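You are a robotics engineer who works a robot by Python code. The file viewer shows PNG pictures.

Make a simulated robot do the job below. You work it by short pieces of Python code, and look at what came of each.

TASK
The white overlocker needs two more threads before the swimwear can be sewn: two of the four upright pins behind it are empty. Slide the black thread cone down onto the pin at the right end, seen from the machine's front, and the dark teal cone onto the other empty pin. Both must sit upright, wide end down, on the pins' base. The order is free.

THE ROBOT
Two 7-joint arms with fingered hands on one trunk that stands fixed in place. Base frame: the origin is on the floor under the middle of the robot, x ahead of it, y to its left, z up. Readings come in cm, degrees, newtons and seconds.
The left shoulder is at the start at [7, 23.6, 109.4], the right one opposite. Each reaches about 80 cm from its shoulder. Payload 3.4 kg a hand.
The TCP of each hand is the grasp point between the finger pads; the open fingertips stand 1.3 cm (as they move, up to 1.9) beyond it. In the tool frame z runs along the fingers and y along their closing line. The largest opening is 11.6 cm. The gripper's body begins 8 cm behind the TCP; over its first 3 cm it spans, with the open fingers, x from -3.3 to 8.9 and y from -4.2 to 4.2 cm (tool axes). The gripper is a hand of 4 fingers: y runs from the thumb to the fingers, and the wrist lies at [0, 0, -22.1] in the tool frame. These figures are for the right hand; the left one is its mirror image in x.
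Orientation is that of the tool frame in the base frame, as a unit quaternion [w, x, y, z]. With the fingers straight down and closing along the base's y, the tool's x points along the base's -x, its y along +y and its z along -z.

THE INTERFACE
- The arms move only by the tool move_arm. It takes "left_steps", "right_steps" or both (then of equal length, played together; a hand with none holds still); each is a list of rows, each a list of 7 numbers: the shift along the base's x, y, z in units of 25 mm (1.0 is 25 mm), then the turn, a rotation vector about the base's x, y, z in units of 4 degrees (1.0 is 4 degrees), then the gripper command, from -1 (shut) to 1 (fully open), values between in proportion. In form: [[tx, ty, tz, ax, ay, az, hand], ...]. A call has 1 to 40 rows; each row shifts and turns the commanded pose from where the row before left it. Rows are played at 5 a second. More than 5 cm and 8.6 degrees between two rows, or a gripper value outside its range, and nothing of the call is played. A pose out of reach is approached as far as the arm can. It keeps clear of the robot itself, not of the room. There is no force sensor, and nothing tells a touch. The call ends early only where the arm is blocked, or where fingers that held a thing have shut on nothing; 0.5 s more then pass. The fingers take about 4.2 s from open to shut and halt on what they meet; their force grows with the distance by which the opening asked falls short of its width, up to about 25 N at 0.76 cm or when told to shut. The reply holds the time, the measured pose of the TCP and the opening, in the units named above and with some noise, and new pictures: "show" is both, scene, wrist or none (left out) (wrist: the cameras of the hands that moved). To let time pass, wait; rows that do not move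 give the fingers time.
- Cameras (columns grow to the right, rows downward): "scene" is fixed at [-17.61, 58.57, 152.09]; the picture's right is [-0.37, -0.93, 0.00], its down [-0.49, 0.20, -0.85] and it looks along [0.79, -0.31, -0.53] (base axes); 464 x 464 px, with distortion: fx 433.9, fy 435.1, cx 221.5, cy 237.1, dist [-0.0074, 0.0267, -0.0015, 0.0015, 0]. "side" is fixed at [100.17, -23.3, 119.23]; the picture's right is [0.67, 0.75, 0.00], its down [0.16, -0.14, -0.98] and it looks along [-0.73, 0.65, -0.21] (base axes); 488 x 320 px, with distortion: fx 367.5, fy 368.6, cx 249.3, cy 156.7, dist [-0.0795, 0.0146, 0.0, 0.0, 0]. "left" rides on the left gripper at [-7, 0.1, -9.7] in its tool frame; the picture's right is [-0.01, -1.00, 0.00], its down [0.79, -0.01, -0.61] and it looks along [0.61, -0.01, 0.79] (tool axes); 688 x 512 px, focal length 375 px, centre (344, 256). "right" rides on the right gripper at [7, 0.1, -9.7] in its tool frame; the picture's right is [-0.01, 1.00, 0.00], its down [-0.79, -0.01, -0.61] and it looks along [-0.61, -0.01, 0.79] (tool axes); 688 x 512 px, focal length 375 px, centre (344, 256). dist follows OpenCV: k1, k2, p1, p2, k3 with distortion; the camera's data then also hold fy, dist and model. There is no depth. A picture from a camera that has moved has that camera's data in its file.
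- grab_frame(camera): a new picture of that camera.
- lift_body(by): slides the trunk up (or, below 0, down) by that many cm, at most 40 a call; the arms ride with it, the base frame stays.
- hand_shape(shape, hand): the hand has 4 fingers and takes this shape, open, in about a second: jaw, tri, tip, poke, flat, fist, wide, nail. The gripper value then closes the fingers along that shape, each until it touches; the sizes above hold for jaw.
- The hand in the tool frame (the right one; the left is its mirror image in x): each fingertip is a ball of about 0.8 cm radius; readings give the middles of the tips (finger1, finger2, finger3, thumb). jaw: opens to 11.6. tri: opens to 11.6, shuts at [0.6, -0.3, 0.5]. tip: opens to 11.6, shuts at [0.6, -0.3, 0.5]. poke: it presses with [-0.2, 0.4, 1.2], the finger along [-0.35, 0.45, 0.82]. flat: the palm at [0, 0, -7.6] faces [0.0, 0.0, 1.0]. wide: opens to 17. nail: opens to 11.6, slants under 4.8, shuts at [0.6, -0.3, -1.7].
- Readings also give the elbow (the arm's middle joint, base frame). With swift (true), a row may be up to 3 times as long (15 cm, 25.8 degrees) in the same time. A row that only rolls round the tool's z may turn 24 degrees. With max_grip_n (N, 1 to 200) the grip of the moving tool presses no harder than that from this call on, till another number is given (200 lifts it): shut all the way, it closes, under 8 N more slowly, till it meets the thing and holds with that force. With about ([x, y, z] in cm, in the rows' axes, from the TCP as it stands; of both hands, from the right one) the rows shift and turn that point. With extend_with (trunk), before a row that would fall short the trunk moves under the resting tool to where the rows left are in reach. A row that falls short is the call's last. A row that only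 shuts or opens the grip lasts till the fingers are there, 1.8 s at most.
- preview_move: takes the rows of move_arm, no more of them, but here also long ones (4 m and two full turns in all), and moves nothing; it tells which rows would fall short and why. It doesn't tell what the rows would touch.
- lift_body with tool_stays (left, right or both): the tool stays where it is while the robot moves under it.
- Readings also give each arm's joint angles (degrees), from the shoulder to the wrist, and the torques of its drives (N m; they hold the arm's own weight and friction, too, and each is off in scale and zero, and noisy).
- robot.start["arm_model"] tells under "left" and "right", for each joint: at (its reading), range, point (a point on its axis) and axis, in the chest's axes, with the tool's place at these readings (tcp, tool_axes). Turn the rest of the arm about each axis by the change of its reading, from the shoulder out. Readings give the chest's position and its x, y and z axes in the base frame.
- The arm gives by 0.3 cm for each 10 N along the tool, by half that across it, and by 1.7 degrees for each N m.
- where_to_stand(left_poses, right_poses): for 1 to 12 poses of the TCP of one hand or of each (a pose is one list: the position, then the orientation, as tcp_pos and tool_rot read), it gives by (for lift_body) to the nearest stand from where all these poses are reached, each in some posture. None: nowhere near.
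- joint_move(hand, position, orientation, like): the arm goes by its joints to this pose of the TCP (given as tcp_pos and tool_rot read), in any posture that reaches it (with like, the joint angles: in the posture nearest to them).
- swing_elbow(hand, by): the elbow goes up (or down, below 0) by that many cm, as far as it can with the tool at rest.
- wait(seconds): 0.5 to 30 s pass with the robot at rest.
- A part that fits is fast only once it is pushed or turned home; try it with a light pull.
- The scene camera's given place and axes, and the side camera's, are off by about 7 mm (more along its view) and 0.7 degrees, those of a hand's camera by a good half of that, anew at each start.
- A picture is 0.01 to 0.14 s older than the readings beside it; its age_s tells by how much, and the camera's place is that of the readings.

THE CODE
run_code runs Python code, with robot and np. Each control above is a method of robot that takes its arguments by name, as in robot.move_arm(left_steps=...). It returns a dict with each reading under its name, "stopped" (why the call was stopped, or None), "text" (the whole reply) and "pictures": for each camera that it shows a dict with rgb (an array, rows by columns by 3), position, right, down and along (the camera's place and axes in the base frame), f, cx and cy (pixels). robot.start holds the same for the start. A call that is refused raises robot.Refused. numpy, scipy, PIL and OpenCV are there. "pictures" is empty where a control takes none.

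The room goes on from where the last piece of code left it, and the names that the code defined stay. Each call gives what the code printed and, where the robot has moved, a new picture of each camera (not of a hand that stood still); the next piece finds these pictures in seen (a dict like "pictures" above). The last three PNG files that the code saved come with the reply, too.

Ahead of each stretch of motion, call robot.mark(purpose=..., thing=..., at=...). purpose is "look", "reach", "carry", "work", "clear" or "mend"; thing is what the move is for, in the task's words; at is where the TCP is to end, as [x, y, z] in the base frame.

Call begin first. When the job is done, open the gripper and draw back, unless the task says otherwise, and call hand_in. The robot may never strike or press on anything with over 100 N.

Request:
begin()

```text
The code runs in /workdir/runs/start0.
clock: 0.0
left_tcp_pos: [27.86, 34.14, 123.12]
left_tool_rot: [-0.001, 0.0, 1.0, 0.0]
left_width: 11.59
left_shape: jaw
left_fingertips: [[-1.89, 6.57, 0.49], [1.85, 6.62, 0.53], [1.96, -6.62, 0.51], [-1.9, -6.6, 0.44]]
left_joint angles: [20.5, 139.2, 16.7, 96.6, -32.5, 115.2, -71.2]
left_joint torques: [2.46, 5.11, 3.27, -3.78, 0.0, 0.03, -0.01]
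left_elbow: [2.09, 40.82, 130.39]
right_tcp_pos: [34.6, 2.73, 122.73]
right_tool_rot: [-0.002, 0.0, 1.0, -0.001]
right_width: 11.59
right_shape: jaw
right_fingertips: [[1.86, 6.58, 0.53], [-1.93, 6.6, 0.51], [-1.88, -6.55, 0.44], [1.9, -6.57, 0.41]]
right_joint angles: [138.5, 3.3, -84.3, 64.1, 133.7, -115.1, -16.5]
right_joint torques: [10.55, 3.38, 3.86, -3.92, 0.1, -0.15, -0.21]
right_elbow: [25.02, -22.23, 130.06]
trunk travel left (down, up): [-60.0, 34.0]
chest position: [0.17, 0.07, 109.39]
chest axes: [[1.0, 0.0, -0.0016], [0.0, 1.0, -0.0013], [0.0016, 0.0013, 1.0]]
at 0 s; pictures: scene, right, left, side
```

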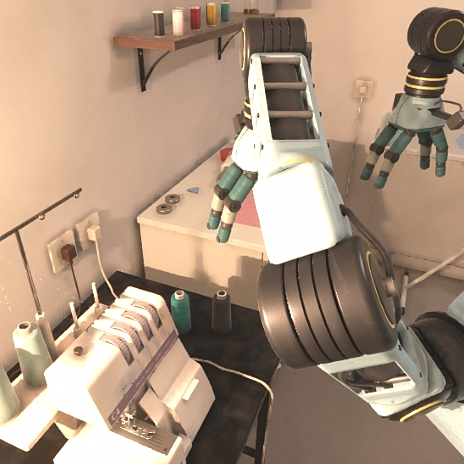

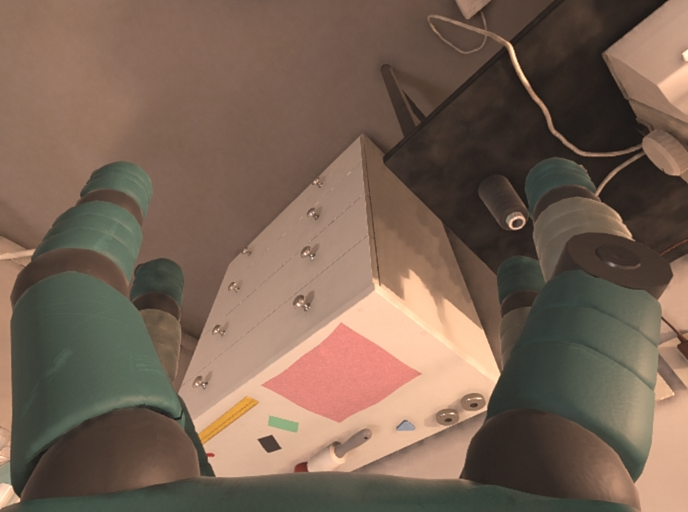

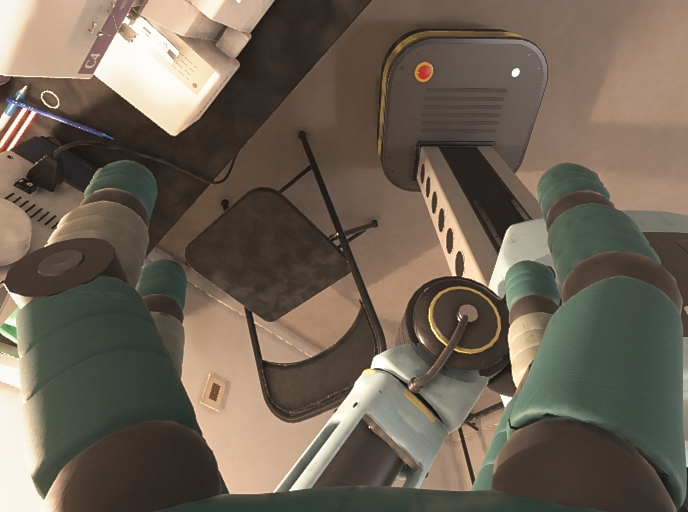

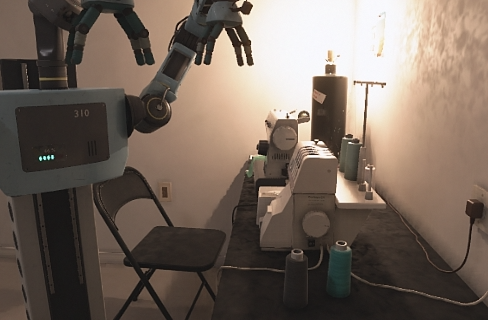

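```python
from PIL import Image
import cv2, json
S=robot.start
print(S.keys())
for k,p in S['pictures'].items():
    print(k,{a:(b if a!='rgb' else b.shape) for a,b in p.items()})
print(S['arm_model'])
def crop(p,box,s,name):
    im=Image.fromarray(p['rgb'] if isinstance(p,dict) else p).crop(box)
    im=im.resize((im.width*s,im.height*s),Image.BICUBIC); im.save(name)
crop(S['pictures']['scene'],(0,220,260,464),4,'a.png')
crop(S['pictures']['side'],(240,100,420,320),5,'b.png')
crop(S['pictures']['right'],(400,0,688,300),3,'c.png')
```

```text
dict_keys(['stopped', 'text', 'clock', 'left_tcp_pos', 'left_tool_rot', 'left_width', 'left_shape', 'left_fingertips', 'left_joint angles', 'left_joint torques', 'left_elbow', 'right_tcp_pos', 'right_tool_rot', 'right_width', 'right_shape', 'right_fingertips', 'right_joint angles', 'right_joint torques', 'right_elbow', 'trunk travel left (down, up)', 'chest position', 'chest axes', 'pictures', 'arm_model'])
scene {'position': array([-17.61,  58.57, 152.09]), 'right': array([-0.3718, -0.9283,  0.    ]), 'down': array([-0.4944,  0.198 , -0.8464]), 'along': array([ 0.7857, -0.3147, -0.5326]), 'f': 433.9, 'cx': 221.5, 'cy': 237.1, 'fy': 435.1, 'dist': array([-0.0074,  0.0267, -0.0015,  0.0015,  0.    ]), 'model': 'radial', 'age_s': 0.068, 'rgb': (464, 464, 3)}
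right {'position': array([ 27.69,   2.86, 132.53]), 'right': array([ 0.0074,  1.    , -0.001 ]), 'down': array([ 0.7961, -0.0053,  0.6052]), 'along': array([ 0.6051, -0.0053, -0.7961]), 'f': 375.3, 'cx': 344.0, 'cy': 256.0, 'age_s': 0.051, 'rgb': (512, 688, 3)}
left {'position': array([ 34.78,  33.92, 132.84]), 'right': array([ 0.0089, -1.    ,  0.0012]), 'down': array([-0.7932, -0.0064,  0.609 ]), 'along': array([-0.609 , -0.0064, -0.7932]), 'f': 375.3, 'cx': 344.0, 'cy': 256.0, 'age_s': 0.027, 'rgb': (512, 688, 3)}
side {'position': array([100.17, -23.3 , 119.23]), 'right': array([0.6664, 0.7456, 0.    ]), 'down': array([ 0.16  , -0.143 , -0.9767]), 'along': array([-0.7282,  0.6509, -0.2146]), 'f': 367.5, 'cx': 249.3, 'cy': 156.7, 'fy': 368.6, 'dist': array([-0.0795,  0.0146,  0.    ,  0.    ,  0.    ]), 'model': 'radial', 'age_s': 0.047, 'rgb': (320, 488, 3)}
{'left': {'at': [20.51, 139.16, 16.69, 96.63, -32.55, 115.2, -71.22], 'range': [[-66.0, 170.0], [-23.0, 147.0], [-147.0, 147.0], [2.0, 144.0], [-164.0, 164.0], [-115.0, 115.0], [-172.0, 172.0]], 'point': [[6.83, 16.78, 0.04], [6.83, 23.47, 0.05], [4.65, 28.83, 5.87], [1.93, 40.71, 20.91], [9.76, 39.66, 27.25], [27.42, 33.63, 36.07], [27.43, 33.64, 30.57]], 'axis': [[0.0, -1.0, -0.0013], [0.936, -0.0004, 0.3519], [0.2662, -0.6531, -0.7089], [0.4893, 0.7252, -0.4843], [-0.8557, 0.2919, -0.4273], [0.3218, 0.9468, 0.0024], [-0.0023, -0.0018, 1.0]], 'slides': [False, False, False, False, False, False, False], 'tcp': [27.47, 33.67, 13.92], 'tool_axes': [[-1.0, -0.0001, -0.0023], [-0.0001, 1.0, 0.0018], [0.0023, 0.0018, -1.0]]}, 'right': {'at': [138.53, 3.33, -84.29, 64.07, 133.68, -115.14, -16.5], 'range': [[-66.0, 170.0], [-23.0, 147.0], [-147.0, 147.0], [2.0, 144.0], [-164.0, 164.0], [-115.0, 115.0], [-172.0, 172.0]],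 'point': [[6.83, -17.06, 0.0], [6.83, -23.75, -0.01], [12.24, -24.23, 6.13], [24.77, -22.51, 20.79], [29.01, -15.49, 26.73], [34.28, 2.42, 35.54], [34.29, 2.43, 30.04]], 'axis': [[0.0, -1.0, -0.0013], [0.7503, 0.0008, -0.6611], [0.66, -0.059, 0.749], [-0.7504, -0.1002, 0.6533], [0.2557, 0.8674, 0.4268], [0.9591, -0.2832, 0.001], [0.0016, 0.0017, -1.0]], 'slides': [False, False, False, False, False, False, False], 'tcp': [34.32, 2.45, 13.39], 'tool_axes': [[-1.0, -0.0008, -0.0016], [-0.0008, 1.0, 0.0017], [0.0016, 0.0017, -1.0]]}}
at 0 s; pictures: a.png, b.png, c.png
```

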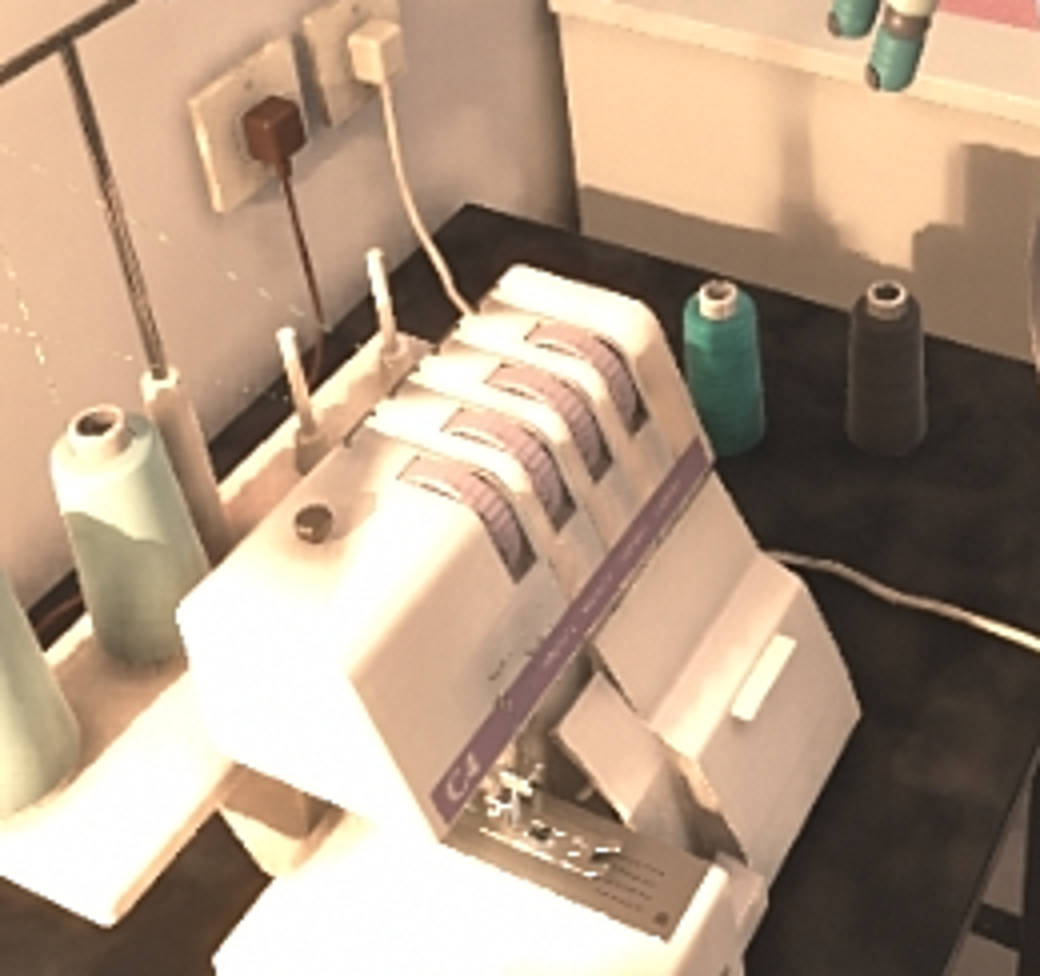

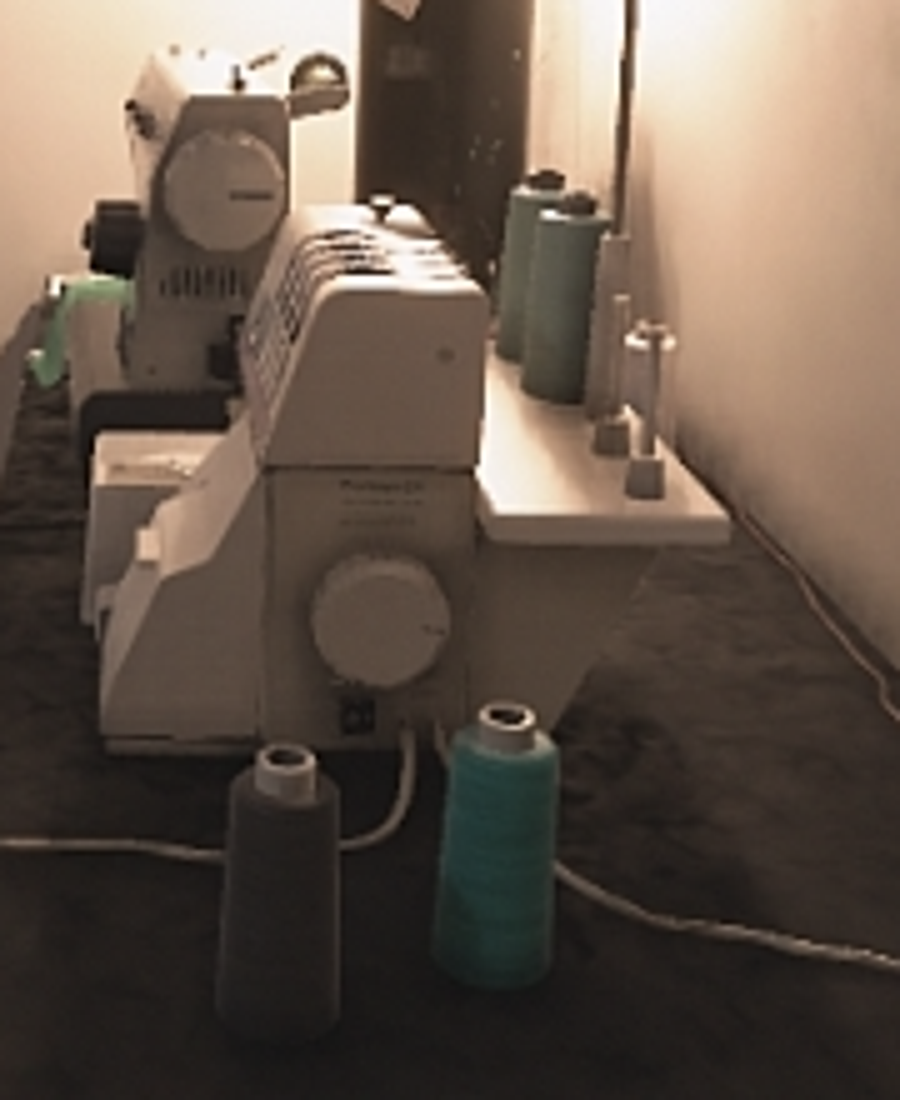

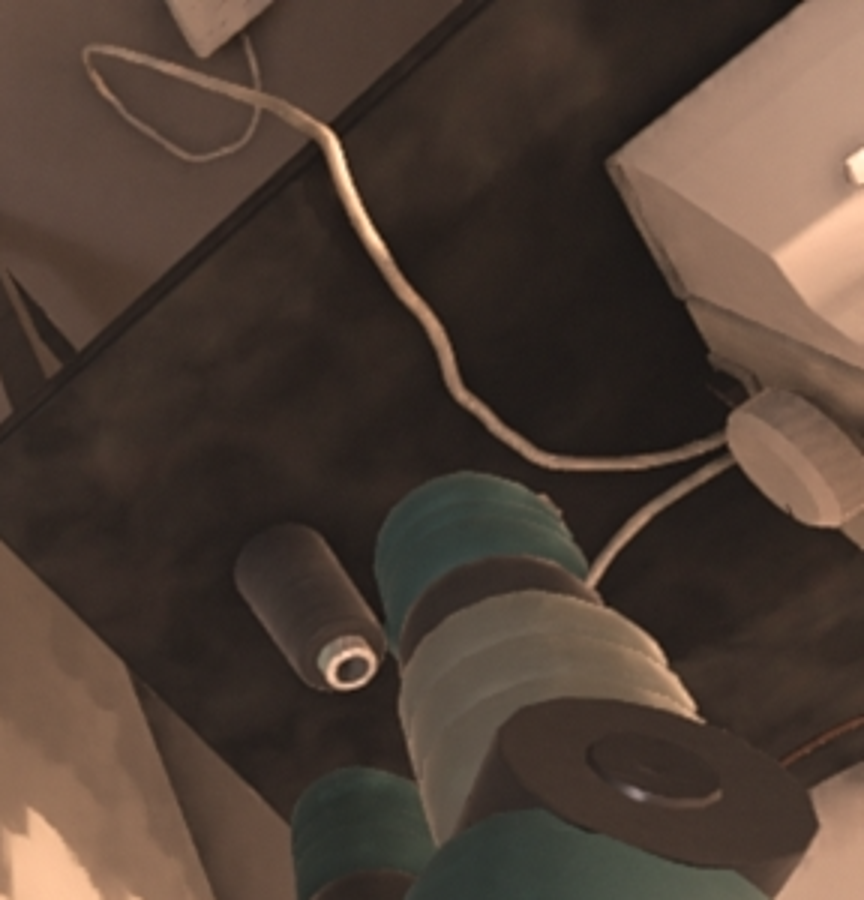

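```python
from scipy.spatial.transform import Rotation as Rot
def avg(cam,n=8):
    ps=[robot.grab_frame(camera=cam) for i in range(n)]
    ps=[p['pictures'][cam] for p in ps]
    q=dict(ps[0]); q['rgb']=np.mean([p['rgb'].astype(float) for p in ps],0).round().astype(np.uint8)
    for k in ['position','right','down','along']: q[k]=np.mean([p[k] for p in ps],0)
    return q
P0={c:avg(c) for c in ['scene','side','left','right']}
def KD(p):
    K=np.array([[p['f'],0,p['cx']],[0,p.get('fy',p['f']),p['cy']],[0,0,1.]])
    return K,np.array(p.get('dist',np.zeros(5)),float)
def RM(p): return np.array([p['right'],p['down'],p['along']])
def ray(p,uv):
    K,D=KD(p)
    x=cv2.undistortPoints(np.array([[uv]],float),K,D)[0,0]
    d=RM(p).T@np.array([x[0],x[1],1]); return np.array(p['position']),d/np.linalg.norm(d)
def proj(p,X):
    X=np.atleast_2d(np.array(X,float)); K,D=KD(p)
    Y=(X-p['position'])@RM(p).T
    return cv2.projectPoints(Y,np.zeros(3),np.zeros(3),K,D)[0][:,0]
def tri(*obs):
    A=np.zeros((3,3));b=np.zeros(3);rs=[ray(p,uv) for p,uv in obs]
    for o,d in rs:
        M=np.eye(3)-np.outer(d,d);A+=M;b+=M@o
    X=np.linalg.solve(A,b)
    return X.round(2),[round(float(np.linalg.norm(np.cross(X-o,d))),2) for o,d in rs]
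def atz(p,uv,z):
    o,d=ray(p,uv); return o+d*(z-o[2])/d[2]
def cropg(p,box,s,name,gamma=1.0,step=10):
    from PIL import ImageDraw
    a=(255*(p['rgb']/255.)**gamma).astype(np.uint8)
    im=Image.fromarray(a).crop(box)
    im=im.resize((im.width*s,im.height*s),Image.BICUBIC)
    d=ImageDraw.Draw(im)
    for x in range((box[0]//step+1)*step,box[2],step):
        X=(x-box[0]+.5)*s; d.line([X,0,X,8],fill=(255,255,0)); d.text((X-8,9),str(x),fill=(0,255,255))
    for y in range((box[1]//step+1)*step,box[3],step):
        Y=(y-box[1]+.5)*s; d.line([0,Y,8,Y],fill=(255,255,0)); d.text((10,Y-5),str(y),fill=(0,255,255))
    im.save(name); return im
sc,sd=P0['scene'],P0['side']
A=lambda x,y:(x/4-.5,220+y/4-.5); B=lambda x,y:(240+x/5-.5,100+y/5-.5); C=lambda x,y:(400+x/3-.5,y/3-.5)
print('black top',tri((sc,A(886,292)),(sd,B(286,757))), tri((sc,A(886,292)),(sd,B(286,757)),(P0['right'],C(351,668))))
print('teal top',tri((sc,A(717,290)),(sd,B(507,715))))
print('pin R top',tri((sc,A(375,251)),(sd,B(656,328))))
print('pin 2 top',tri((sc,A(286,331)),(sd,B(621,296))))
print('pin R boss top',tri((sc,A(393,349)),(sd,B(647,460))))
print('pin 2 boss top',tri((sc,A(310,436)),(sd,B(612,422))))
print('mast sleeve top',tri((sc,A(161,378)),(sd,B(617,237))))
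print('cone2 top',tri((sc,A(97,423)),(sd,B(579,198))))
print('knob',tri((sc,A(313,519)),(sd,B(382,198))))
cropg(sc,(30,260,150,370),8,'a.png',1.6)
cropg(sd,(320,120,410,220),10,'b.png',0.8)
cropg(sd,(300,50,420,170),8,'c.png',1.5)
```

```text
black top (array([56.98, 28.43, 85.67]), [0.41, 0.41]) (array([57.2 , 28.18, 85.62]), [0.52, 0.4, 0.26])
teal top (array([60.78, 37.86, 85.78]), [0.35, 0.35])
pin R top (array([55.4 , 56.82, 98.2 ]), [0.2, 0.2])
pin 2 top (array([50.61, 61.54, 98.3 ]), [0.22, 0.22])
pin R boss top (array([55.56, 56.82, 91.55]), [0.32, 0.32])
pin 2 boss top (array([50.67, 61.55, 91.48]), [0.31, 0.31])
mast sleeve top (array([ 46.98,  66.84, 100.24]), [0.19, 0.19])
cone2 top (array([ 43.08,  69.1 , 101.74]), [0.29, 0.29])
knob (array([ 34.73,  61.45, 101.48]), [0.24, 0.24])
at 0 s; pictures: a.png, b.png, c.png
```

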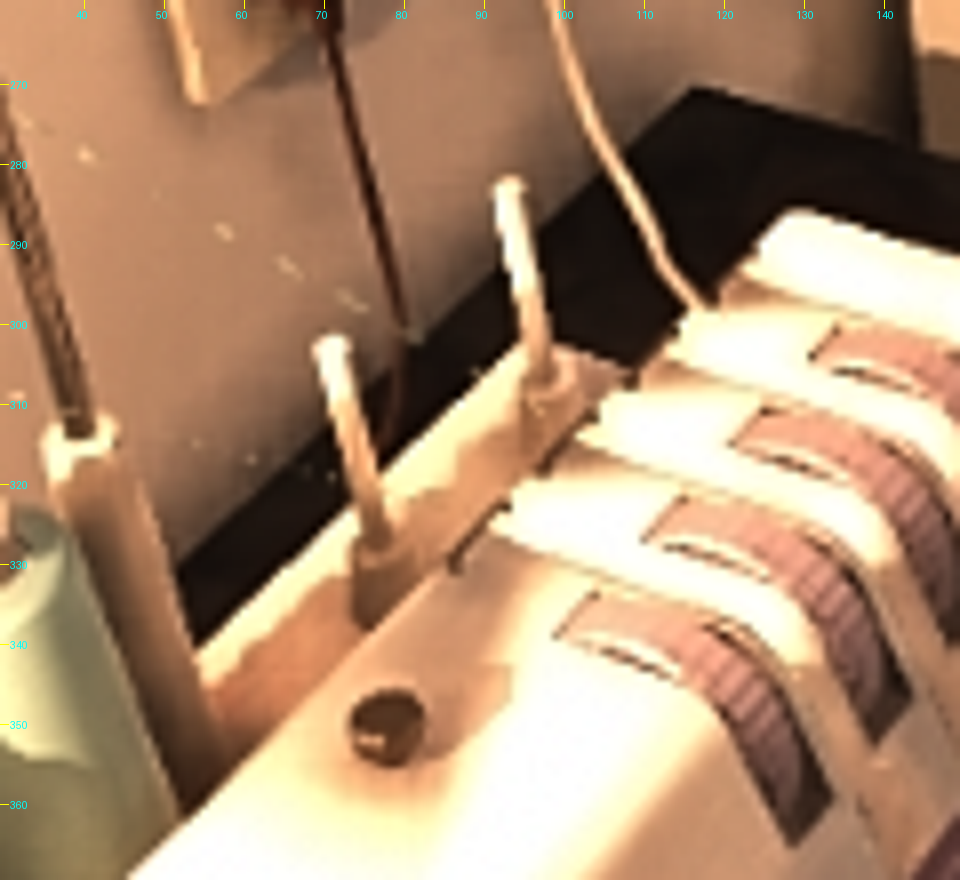

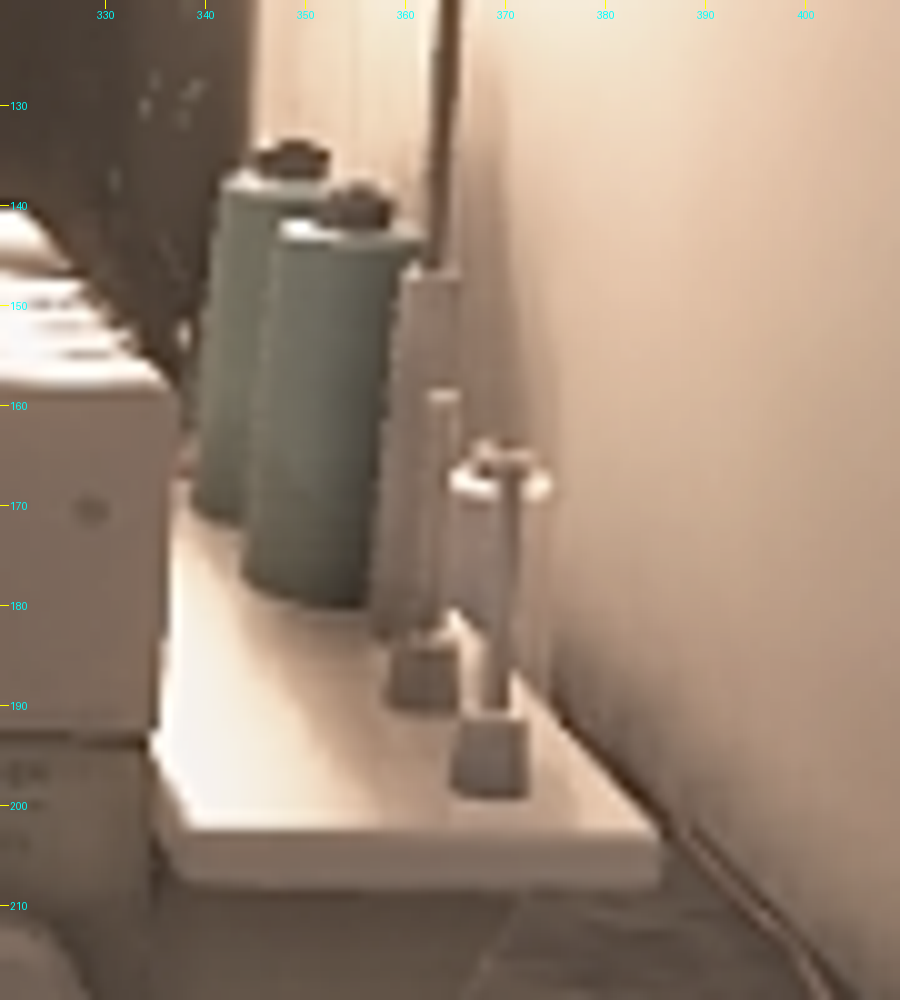

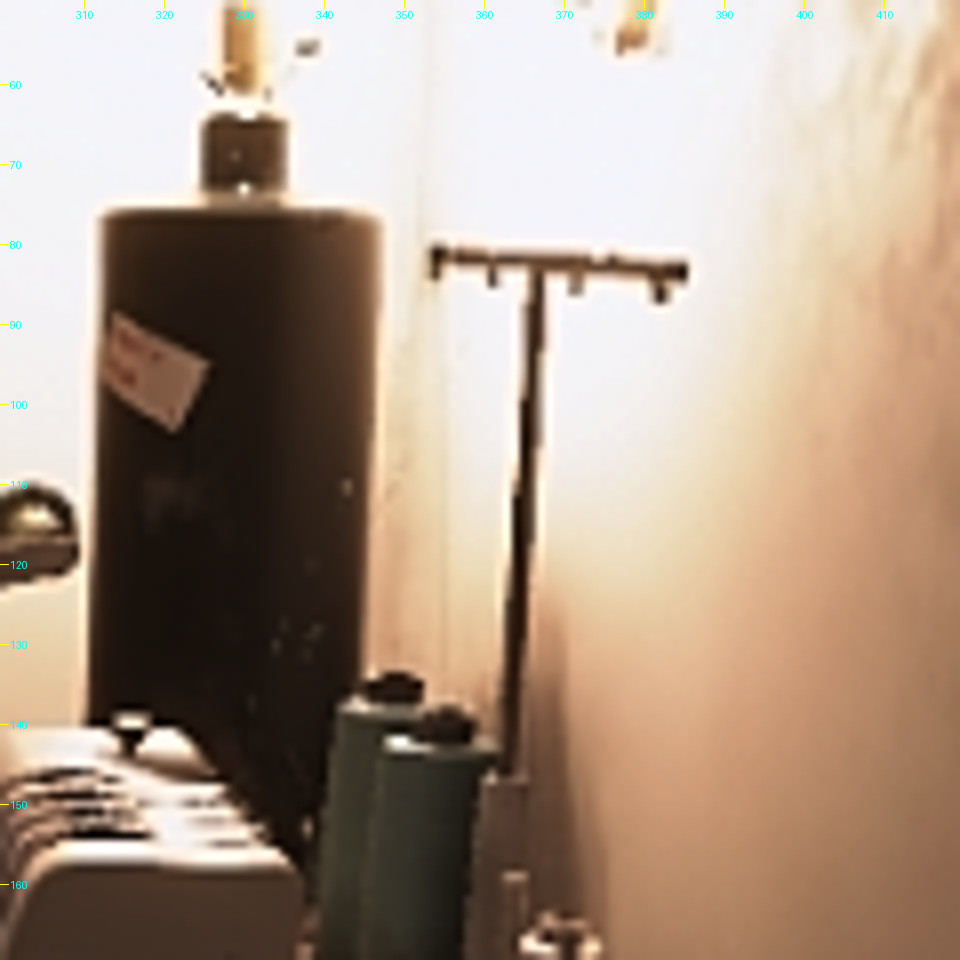

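```python
cropg(sc,(0,170,130,290),8,'a.png',1.3)
cropg(sd,(270,230,370,320),10,'b.png',0.6)
cropg(sc,(150,275,250,350),10,'c.png',0.7)
print('bar R end',tri((sc,(80.5,190)),(sd,(384,83.2))))
print('bar mid',tri((sc,(16,229)),(sd,(366.5,82.3))))
print('machine top back right',tri((sc,A(515,266)),(sd,B(478,282))))
print('machine top front right',tri((sc,A(645,303)),(sd,B(322,281))))
print('plate back right',tri((sc,(96,302)),(sd,(385.5,202.5))))
print('plate front left', atz(sc,A(108,908),89.5))
print('front low corner',tri((sc,A(860,712)),(sd,B(100,735)),(P0['right'],C(607,162))))
print('plug',tri((sc,A(275,128)),(sd,(474,209))))
```

```text
bar R end (array([ 57.62,  55.95, 117.69]), [0.14, 0.14])
bar mid (array([ 46.82,  66.68, 117.76]), [0.02, 0.02])
machine top back right (array([ 48.96,  50.85, 100.3 ]), [0.18, 0.18])
machine top front right (array([ 43.67,  45.7 , 100.35]), [0.44, 0.44])
plate back right (array([59.93, 57.01, 89.61]), [0.09, 0.09])
plate front left [29.93370569 71.80840509 89.5       ]
front low corner (array([36.78, 37.62, 76.03]), [0.71, 0.53, 0.28])
plug (array([78.55, 60.7 , 92.07]), [0.15, 0.15])
at 0 s; pictures: a.png, b.png, c.png
```

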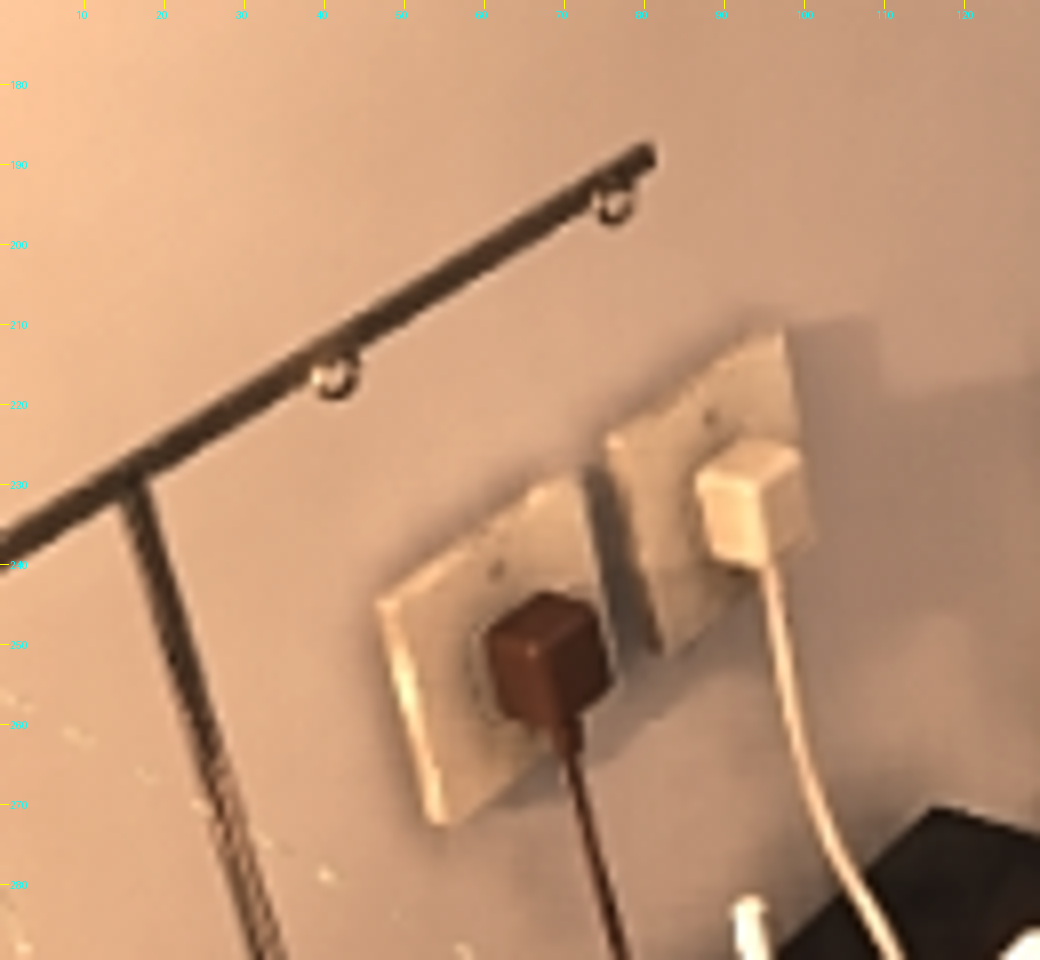

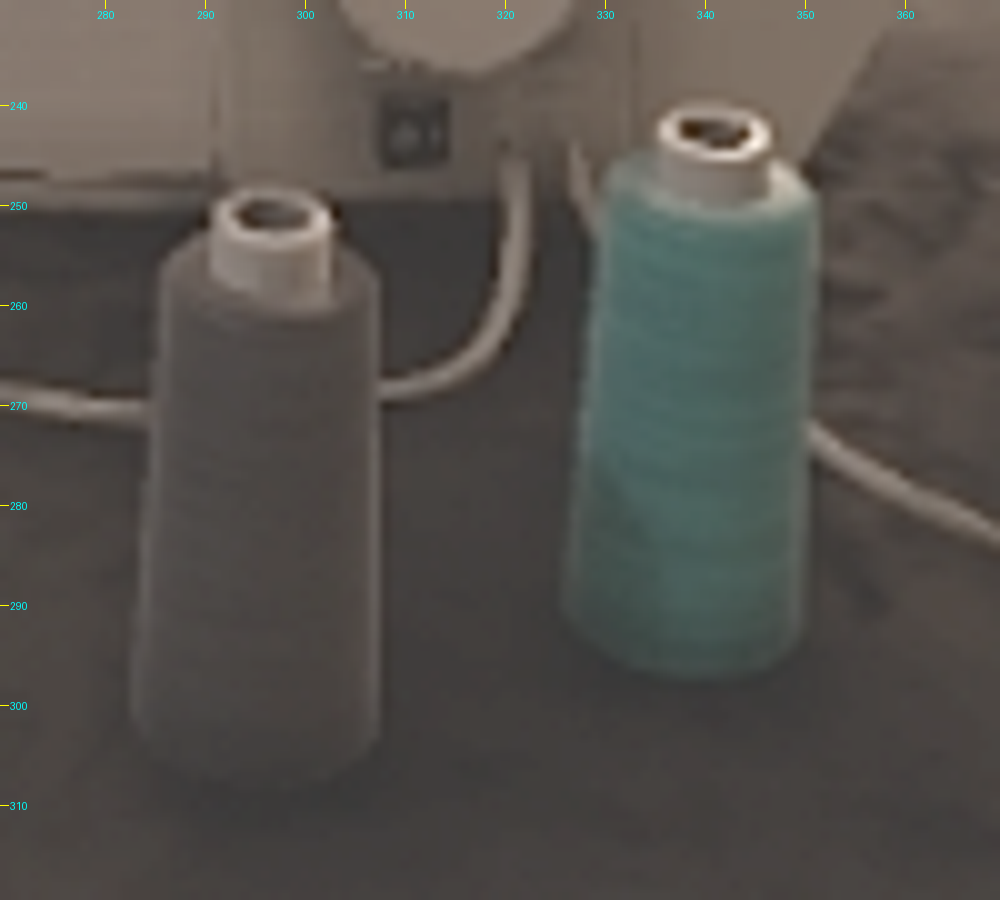

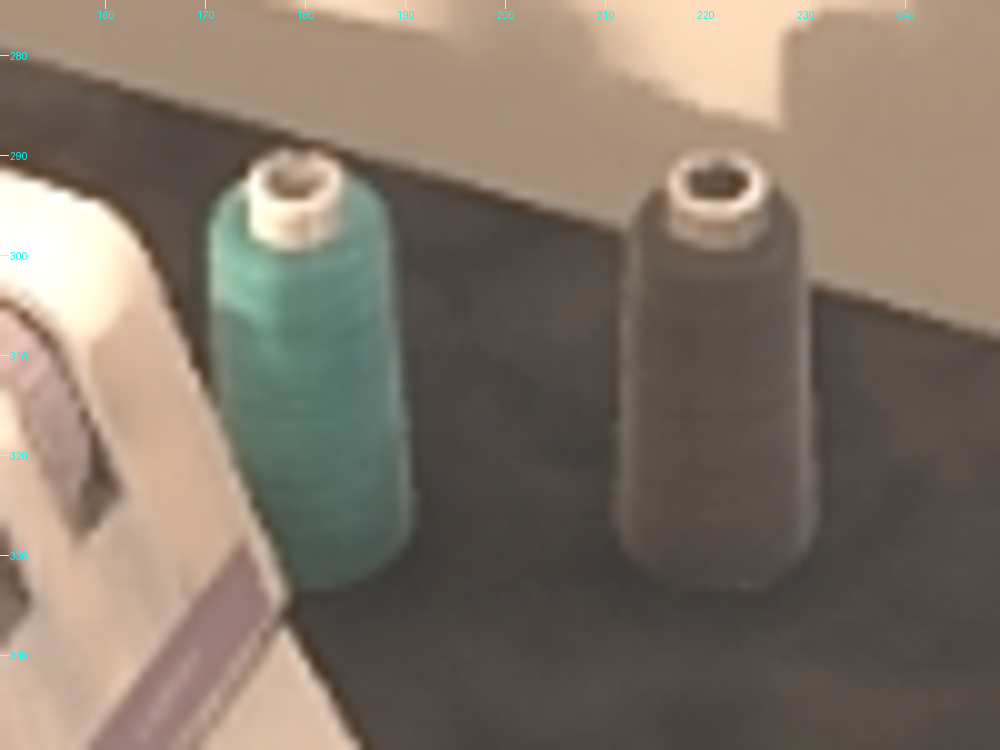

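```python
cropg(sc,(345,0,464,200),5,'a.png',0.9)
cropg(sd,(150,0,280,130),8,'b.png',0.7)
cropg(sd,(50,0,170,90),8,'c.png',0.6)
```

```text
at 0 s; pictures: a.png, b.png, c.png
```

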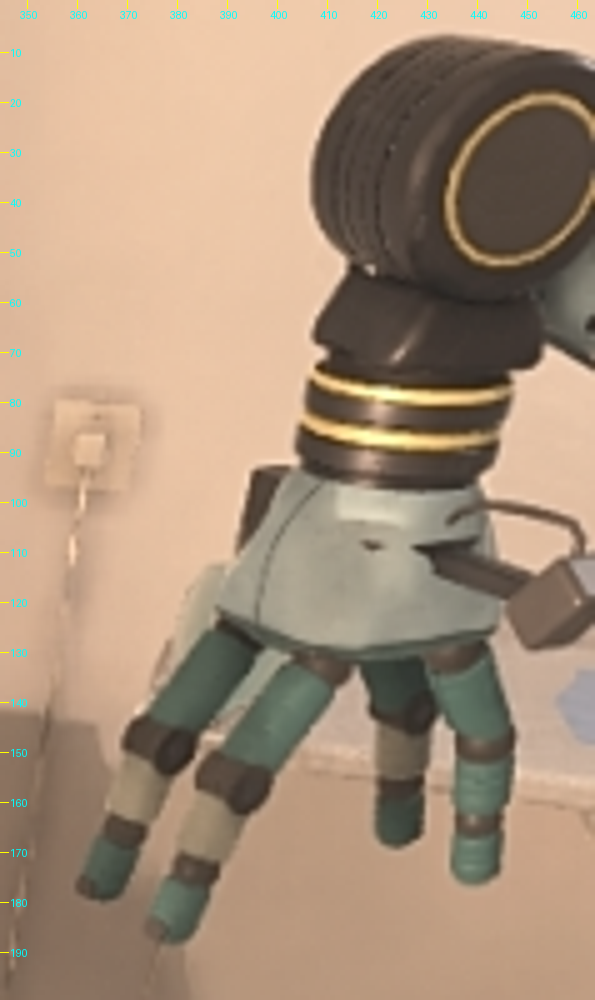

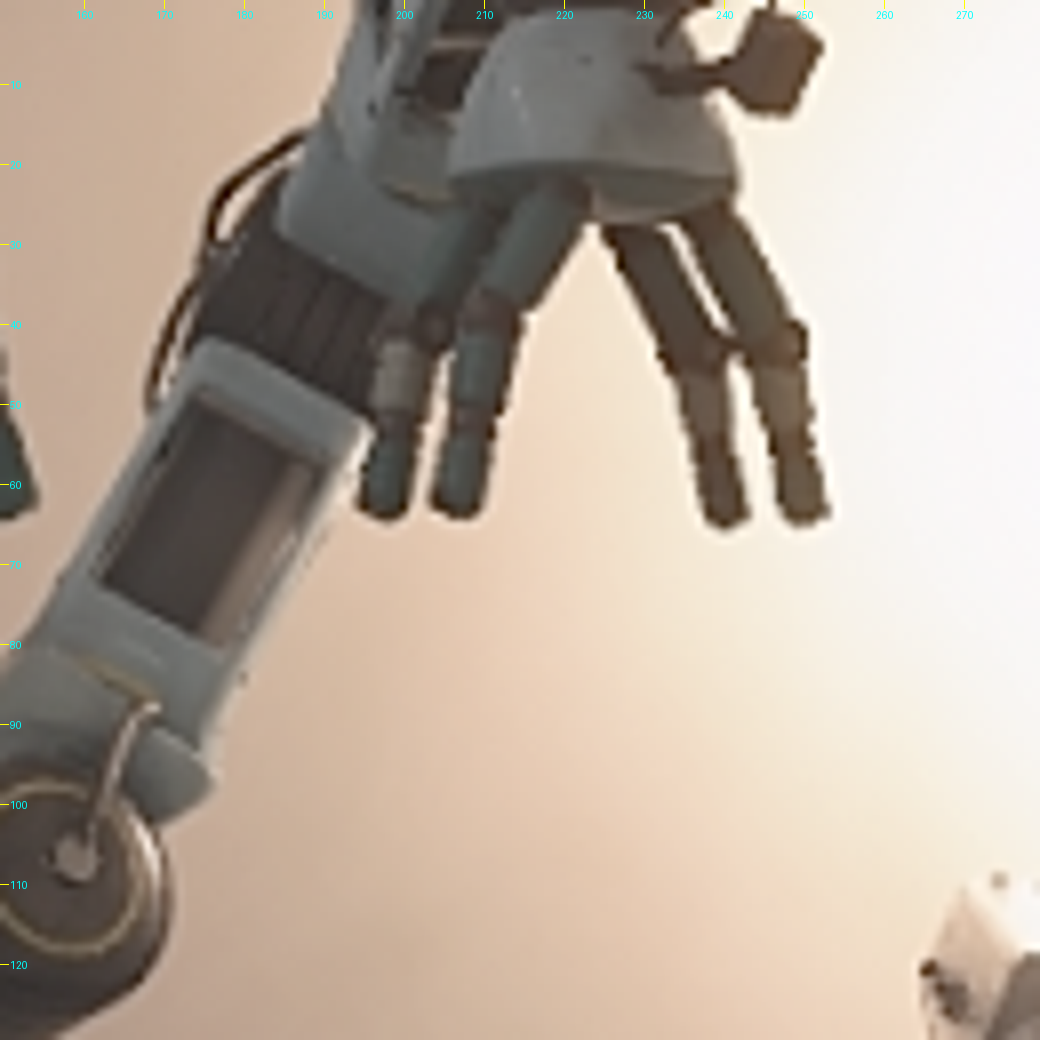

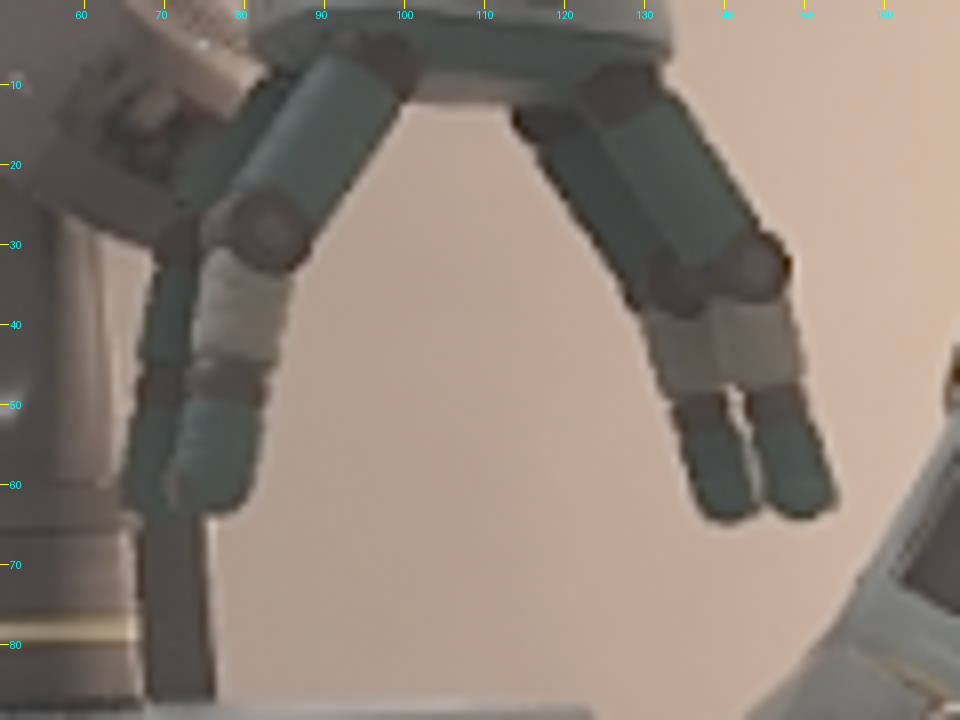

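```python
from scipy.optimize import least_squares
U=np.array([1,-1,0])/2**.5; V=np.array([1,1,0])/2**.5; Z=np.array([0,0,1.])
M=np.array([U,V,Z])
def uvz(X): return np.array(X)@M.T
def xyz(W): return np.array(W)@M
def atu(p,uv,u):
    o,d=ray(p,uv); return uvz(o+d*(u-o@U)/(d@U)).round(1)
for n,q in dict(tb=(485,290),tf=(320,283),midf=(262,465),midb=(478,468),lowf=(100,650),lowf2=(160,575),lowf3=(205,565),bot=(262,752),hw_l=(312,620),hw_r=(450,620),plate=(490,515)).items():
    print(n,atu(sd,B(*q),-1.3))
for n,q in dict(backleft=(180,610),frontleft=(350,680),tbr=(515,266),tfr=(645,303),g1=(465,315),g2=(420,360),g3=(375,410)).items():
    print(n,uvz(atz(sc,A(*q),100.3)).round(1))
print('table corner',uvz(atz(sc,(116,270.5),74.5)), uvz(atz(P0['right'],(384,160),74.5)))
print('cab corner', uvz(tri((sc,(162,208)),(P0['right'],(472,401)))[0]),uvz(tri((sc,(173,199)),(P0['right'],(447,416)))[0]))
print(uvz(atz(sc,(136,217),85)),uvz(atz(P0['right'],(379,287),85)))
# cone fit
def circ(c,r,n=72):
    t=np.linspace(0,2*np.pi,n); return np.c_[c[0]+r*np.cos(t),c[1]+r*np.sin(t),np.full(n,c[2])]
for nm,top in dict(black=tri((sc,(221.2,292.6)),(sd,(296.7,250.8)))[0],teal=tri((sc,(178.9,292.4)),(sd,(340.8,242.6)))[0]).items():
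    print(nm,top)
    for p in (sc,sd):
        c0=proj(p,top)[0]
        for dz,r in [(0,1.2),(-1.2,2.15),(-11.2,2.6)]:
            q=proj(p,circ(top+[0,0,dz],r))-c0
            print('  ',dz,r,q.min(0).round(1),q.max(0).round(1))
```

```text
tb [-1.3 70.8 99.8]
tf [ -1.3  62.7 100. ]
midf [-1.3 60.1 90.7]
midb [-1.3 70.9 90.7]
lowf [-1.3 52.  80.5]
lowf2 [-1.3 55.1 84.7]
lowf3 [-1.3 57.4 85.3]
bot [-1.3 60.6 75. ]
hw_l [-1.3 62.9 82.4]
hw_r [-1.3 69.9 82.5]
plate [-1.3 71.7 88.2]
backleft [-23.6  70.9 100.3]
frontleft [-23.7  63.  100.3]
tbr [ -1.2  70.8 100.3]
tfr [ -1.2  63.8 100.3]
g1 [ -5.2  70.9 100.3]
g2 [ -8.5  71.  100.3]
g3 [-11.9  70.8 100.3]
table corner [29.80160262 99.16540052 74.5       ] [30.48486161 43.38648155 74.5       ]
cab corner [51.71778998 94.99272498 85.73      ] [58.48480187 94.73109548 86.2       ]
[ 44.4292499  100.20408501  85.        ] [43.86189153 55.79037843 85.        ]
black [56.95 28.42 85.68]
   0 1.2 [-5.  -3.2] [5.  3.3]
   -1.2 2.15 [-9.  -1.8] [9.  9.8]
   -11.2 2.6 [-10.3  27.4] [10.3 42. ]
   0 1.2 [-6.1 -2.7] [6.1 2.8]
   -1.2 2.15 [-11.    0.5] [10.7 10.8]
   -11.2 2.6 [-14.6  42.5] [10.8 57.2]
teal [60.73 37.86 85.72]
   0 1.2 [-5.  -3.2] [5.  3.3]
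   -1.2 2.15 [-8.7 -1.8] [9.2 9.8]
   -11.2 2.6 [-8.  27.4] [12.6 42. ]
   0 1.2 [-5.9 -2.5] [5.9 2.6]
   -1.2 2.15 [-10.8   0.8] [10.2 10.1]
   -11.2 2.6 [-15.6  41.2] [ 8.9 54.7]
at 0 s; pictures: none, as the robot has not moved
```

```python
AM=S['arm_model']['left']
CH=np.array(S['chest position']); 
def fk(q,chest=CH):
    R=np.eye(3);t=np.zeros(3);pts=[]
    for i in range(7):
        p=np.array(AM['point'][i]);a=np.array(AM['axis'][i]);a=a/np.linalg.norm(a)
        pts.append(R@p+t+chest)
        Ri=Rot.from_rotvec(a*np.radians(q[i]-AM['at'][i])).as_matrix()
        t=t+R@(p-Ri@p);R=R@Ri
    return R@np.array(AM['tcp'])+t+chest,R@np.array(AM['tool_axes']).T,np.array(pts)
def toolR(th,ph):
    th,ph=np.radians([th,ph]); f=-np.sin(ph)*U+np.cos(ph)*V
    z=f*np.cos(th)-Z*np.sin(th); x=-(f*np.sin(th)+Z*np.cos(th)); return np.c_[x,np.cross(z,x),z]
def quat(R): q=Rot.from_matrix(R).as_quat(); return [float(q[3]),float(q[0]),float(q[1]),float(q[2])]
def qR(q): return Rot.from_quat([q[1],q[2],q[3],q[0]]).as_matrix()
def hand_sph(w):
    L=[];yt=w/2+.8; yk=3.0+0.36*yt if yt>0 else 3
    for sx in(-1,1):
        for sy in(-1,1):
            a=np.array([sx*1.9,sy*2.4,-8]);b=np.array([sx*1.9,sy*yk,-3.7]);c=np.array([sx*1.9,sy*yt,.7])
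            for s in np.linspace(0,1,6): L.append([*(a+(b-a)*s),1.1,0]); L.append([*(b+(c-b)*s),1.0-.15*s,1])
    for t in np.linspace(0,2*np.pi,16,endpoint=False):
        for z,a,b in[(-8.5,2.5,3.3),(-10,2.4,3.0),(-11.5,2.3,2.5)]:
            c,s=np.cos(t),np.sin(t); L.append([a*np.sign(c)*abs(c)**.6,b*np.sign(s)*abs(s)**.6,z,1.,2])
    for z in(-13,-15,-17): L.append([0,0,z,3.7,3])
    L.append([0,0,-22.1,5.8,4]); L.append([-7.3,0,-10.2,2.0,5]); L.append([-5,0,-10.2,1.2,5])
    return np.array(L)
PN=['prox','dist','palm','neck','wrist','cam','fore','elbow','cone']
def sd_box(P,lo,hi):
    lo,hi=np.array(lo),np.array(hi);q=np.abs(P-(lo+hi)/2)-(hi-lo)/2
    return np.linalg.norm(np.maximum(q,0),axis=1)+np.minimum(q.max(1),0)
def sd_cyl(P,c,z0,z1,r0,r1=None):
    r1=r0 if r1 is None else r1
    r=r0+(r1-r0)*np.clip((P[:,2]-z0)/(z1-z0),0,1)
    q=np.c_[np.linalg.norm(P[:,:2]-c,axis=1)-r,np.abs(P[:,2]-(z0+z1)/2)-(z1-z0)/2]
    return np.linalg.norm(np.maximum(q,0),axis=1)+np.minimum(q.max(1),0)
def sd_cone(P,c,z0): return np.minimum(sd_cyl(P,c,z0,z0+9.85,2.6,2.15),sd_cyl(P,c,z0,z0+11,1.2))
pinR=np.array([-0.97,79.4]);pin2=np.array([-7.72,79.35]);tealc=uvz([60.8,37.75,0])[:2];blackc=uvz([57.1,28.25,0])[:2]
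ZT=74.7;ZP=89.6
def env(P,cones):
    d=dict(mach=np.minimum.reduce([sd_box(P,[-23.7,62.5,88],[-1.2,71,100.6]),sd_box(P,[-23.7,60,74],[-1.2,71,94]),sd_box(P,[-26,52,74],[-1.2,71,85.5]),sd_box(P,[-2,62.7,78.8],[2,70,86])]),
      plate=sd_box(P,[-30,71,88],[2.1,82.7,ZP]),bar=sd_box(P,[-29,79.6,116.2],[1.4,81,118.2]),
      mast=np.minimum(sd_cyl(P,[-14.1,80.4],88,100.3,1.1),sd_cyl(P,[-14.1,80.4],88,118,.45)),
      old=sd_cyl(P,[-18.4,79.3],88,101.7,2.7),table=P[:,2]-ZT,cab=sd_box(P,[43.5,55,0],[120,101,86]),wall=97-P[:,1])
    for k,c in cones.items():
        d[k]=sd_cyl(P,c[0],88,98.3,.45) if k.startswith('pin') else sd_cone(P,*c)
    return d
def clear(pos,R,w,cones,extra=None):
    H=hand_sph(w);P=uvz(H[:,:3]@R.T+pos)
    if extra is not None: P=np.r_[P,uvz(extra[:,:3])];H=np.r_[H,extra]
    out=[]
    for k,d in env(P,cones).items():
        d=d-H[:,3];i=d.argmin();out.append((round(float(d[i]),1),k,PN[int(H[i,4])]))
    return sorted(out)
def tcp_for(c,z0,R,gh): return xyz([c[0],c[1],z0+gh])-R[:,2]*0.6
for nm,pin,cones in[('pin2',pin2,{'pinR':(pinR,)}),('pinR',pinR,{'teal':(pin2,ZP)})]:
    print(nm)
    for th in(10,20,30,35,40,45,50,55):
        gh=8.9-1.9*np.cos(np.radians(th));row=[]
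        for ph in(-15,0,15,30,45,60,75,90):
            R=toolR(th,ph)
            c=min(clear(tcp_for(pin,ZP,R,gh),R,5.8,cones)[0],clear(tcp_for(pin,99.3,R,gh),R,4.6,cones)[0])
            row.append('%d:%4.1f %s/%s'%(ph,c[0],c[1][:4],c[2][:4]))
        print(th,' | '.join(row))
```

```text
pin2
10 -15:-5.3 mach/neck | 0:-5.3 mach/neck | 15:-5.3 mach/neck | 30:-3.5 mach/neck | 45:-2.2 mach/palm | 60:-1.1 pinR/prox | 75:-0.0 pinR/prox | 90:-1.1 bar/cam
20 -15:-3.4 mach/palm | 0:-3.4 mach/palm | 15:-3.4 mach/palm | 30:-3.1 mach/palm | 45:-2.0 mach/palm | 60:-1.0 pinR/prox | 75:-0.0 pinR/prox | 90:-1.7 bar/cam
30 -15:-1.9 mach/palm | 0:-1.8 mach/palm | 15:-1.9 mach/palm | 30:-1.7 mach/palm | 45:-1.1 mach/palm | 60:-1.2 pinR/prox | 75:-0.3 bar/cam | 90:-1.7 bar/cam
35 -15:-1.4 mach/palm | 0:-1.5 mach/palm | 15:-1.4 mach/palm | 30:-1.2 mach/palm | 45:-1.1 pinR/prox | 60:-0.8 pinR/prox | 75:-0.4 bar/cam | 90:-1.3 bar/cam
40 -15:-0.6 mach/palm | 0:-0.6 mach/palm | 15:-0.6 mach/palm | 30:-0.5 mach/palm | 45:-1.0 pinR/prox | 60:-0.4 pinR/prox | 75:-0.5 bar/palm | 90:-2.2 bar/neck
45 -15: 0.1 mach/prox | 0: 0.2 mach/palm | 15: 0.1 mach/prox | 30: 0.2 mach/prox | 45:-0.5 pinR/prox | 60: 0.1 bar/cam | 75:-1.1 bar/palm | 90:-3.1 bar/neck
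50 -15: 0.3 bar/cam | 0: 0.4 bar/cam | 15: 0.3 bar/cam | 30: 0.2 bar/cam | 45:-0.1 pinR/dist | 60:-0.3 bar/palm | 75:-1.3 bar/palm | 90:-3.4 bar/neck
55 -15:-0.0 bar/cam | 0:-0.0 bar/cam | 15:-0.0 bar/cam | 30:-0.0 bar/cam | 45:-0.0 bar/cam | 60:-0.7 bar/palm | 75:-1.5 bar/palm | 90:-3.4 bar/neck
pinR
10 -15:-5.3 mach/neck | 0:-3.5 mach/neck | 15:-1.6 mach/palm | 30: 0.1 mach/prox | 45: 1.0 mach/prox | 60: 2.0 mach/prox | 75: 3.1 mach/dist | 90: 3.7 mach/dist
20 -15:-3.0 mach/palm | 0:-3.1 mach/palm | 15:-1.7 mach/palm | 30: 0.1 mach/prox | 45: 1.0 mach/prox | 60: 2.0 mach/prox | 75: 3.0 mach/prox | 90: 3.3 bar/cam
30 -15:-1.5 mach/palm | 0:-1.7 mach/palm | 15:-1.4 mach/palm | 30: 0.1 teal/dist | 45: 0.8 teal/dist | 60: 1.7 teal/dist | 75: 1.6 bar/cam | 90: 1.3 bar/cam
35 -15:-1.3 mach/palm | 0:-1.4 mach/palm | 15:-1.1 mach/palm | 30: 0.0 teal/dist | 45: 0.7 teal/dist | 60: 1.1 bar/cam | 75: 0.6 bar/cam | 90: 0.4 bar/cam
40 -15:-0.6 mach/palm | 0:-0.6 mach/palm | 15:-0.5 mach/prox | 30:-0.1 teal/dist | 45: 0.6 teal/dist | 60: 0.4 bar/cam | 75:-0.1 bar/cam | 90:-0.4 bar/cam
45 -15:-0.5 teal/dist | 0:-0.2 teal/dist | 15:-0.2 teal/dist | 30:-0.2 teal/dist | 45: 0.4 bar/cam | 60: 0.0 bar/cam | 75:-0.3 bar/cam | 90:-0.5 bar/cam
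50 -15:-0.5 teal/dist | 0:-0.2 teal/dist | 15:-0.2 teal/dist | 30:-0.2 teal/dist | 45: 0.1 bar/cam | 60:-0.0 bar/cam | 75:-0.2 bar/cam | 90:-0.4 bar/cam
55 -15:-0.5 teal/dist | 0:-0.1 teal/dist | 15:-0.3 teal/dist | 30:-0.3 teal/dist | 45:-0.0 bar/cam | 60:-0.0 bar/cam | 75:-0.2 bar/cam | 90:-0.5 bar/cam
at 0 s; pictures: none, as the robot has not moved
```

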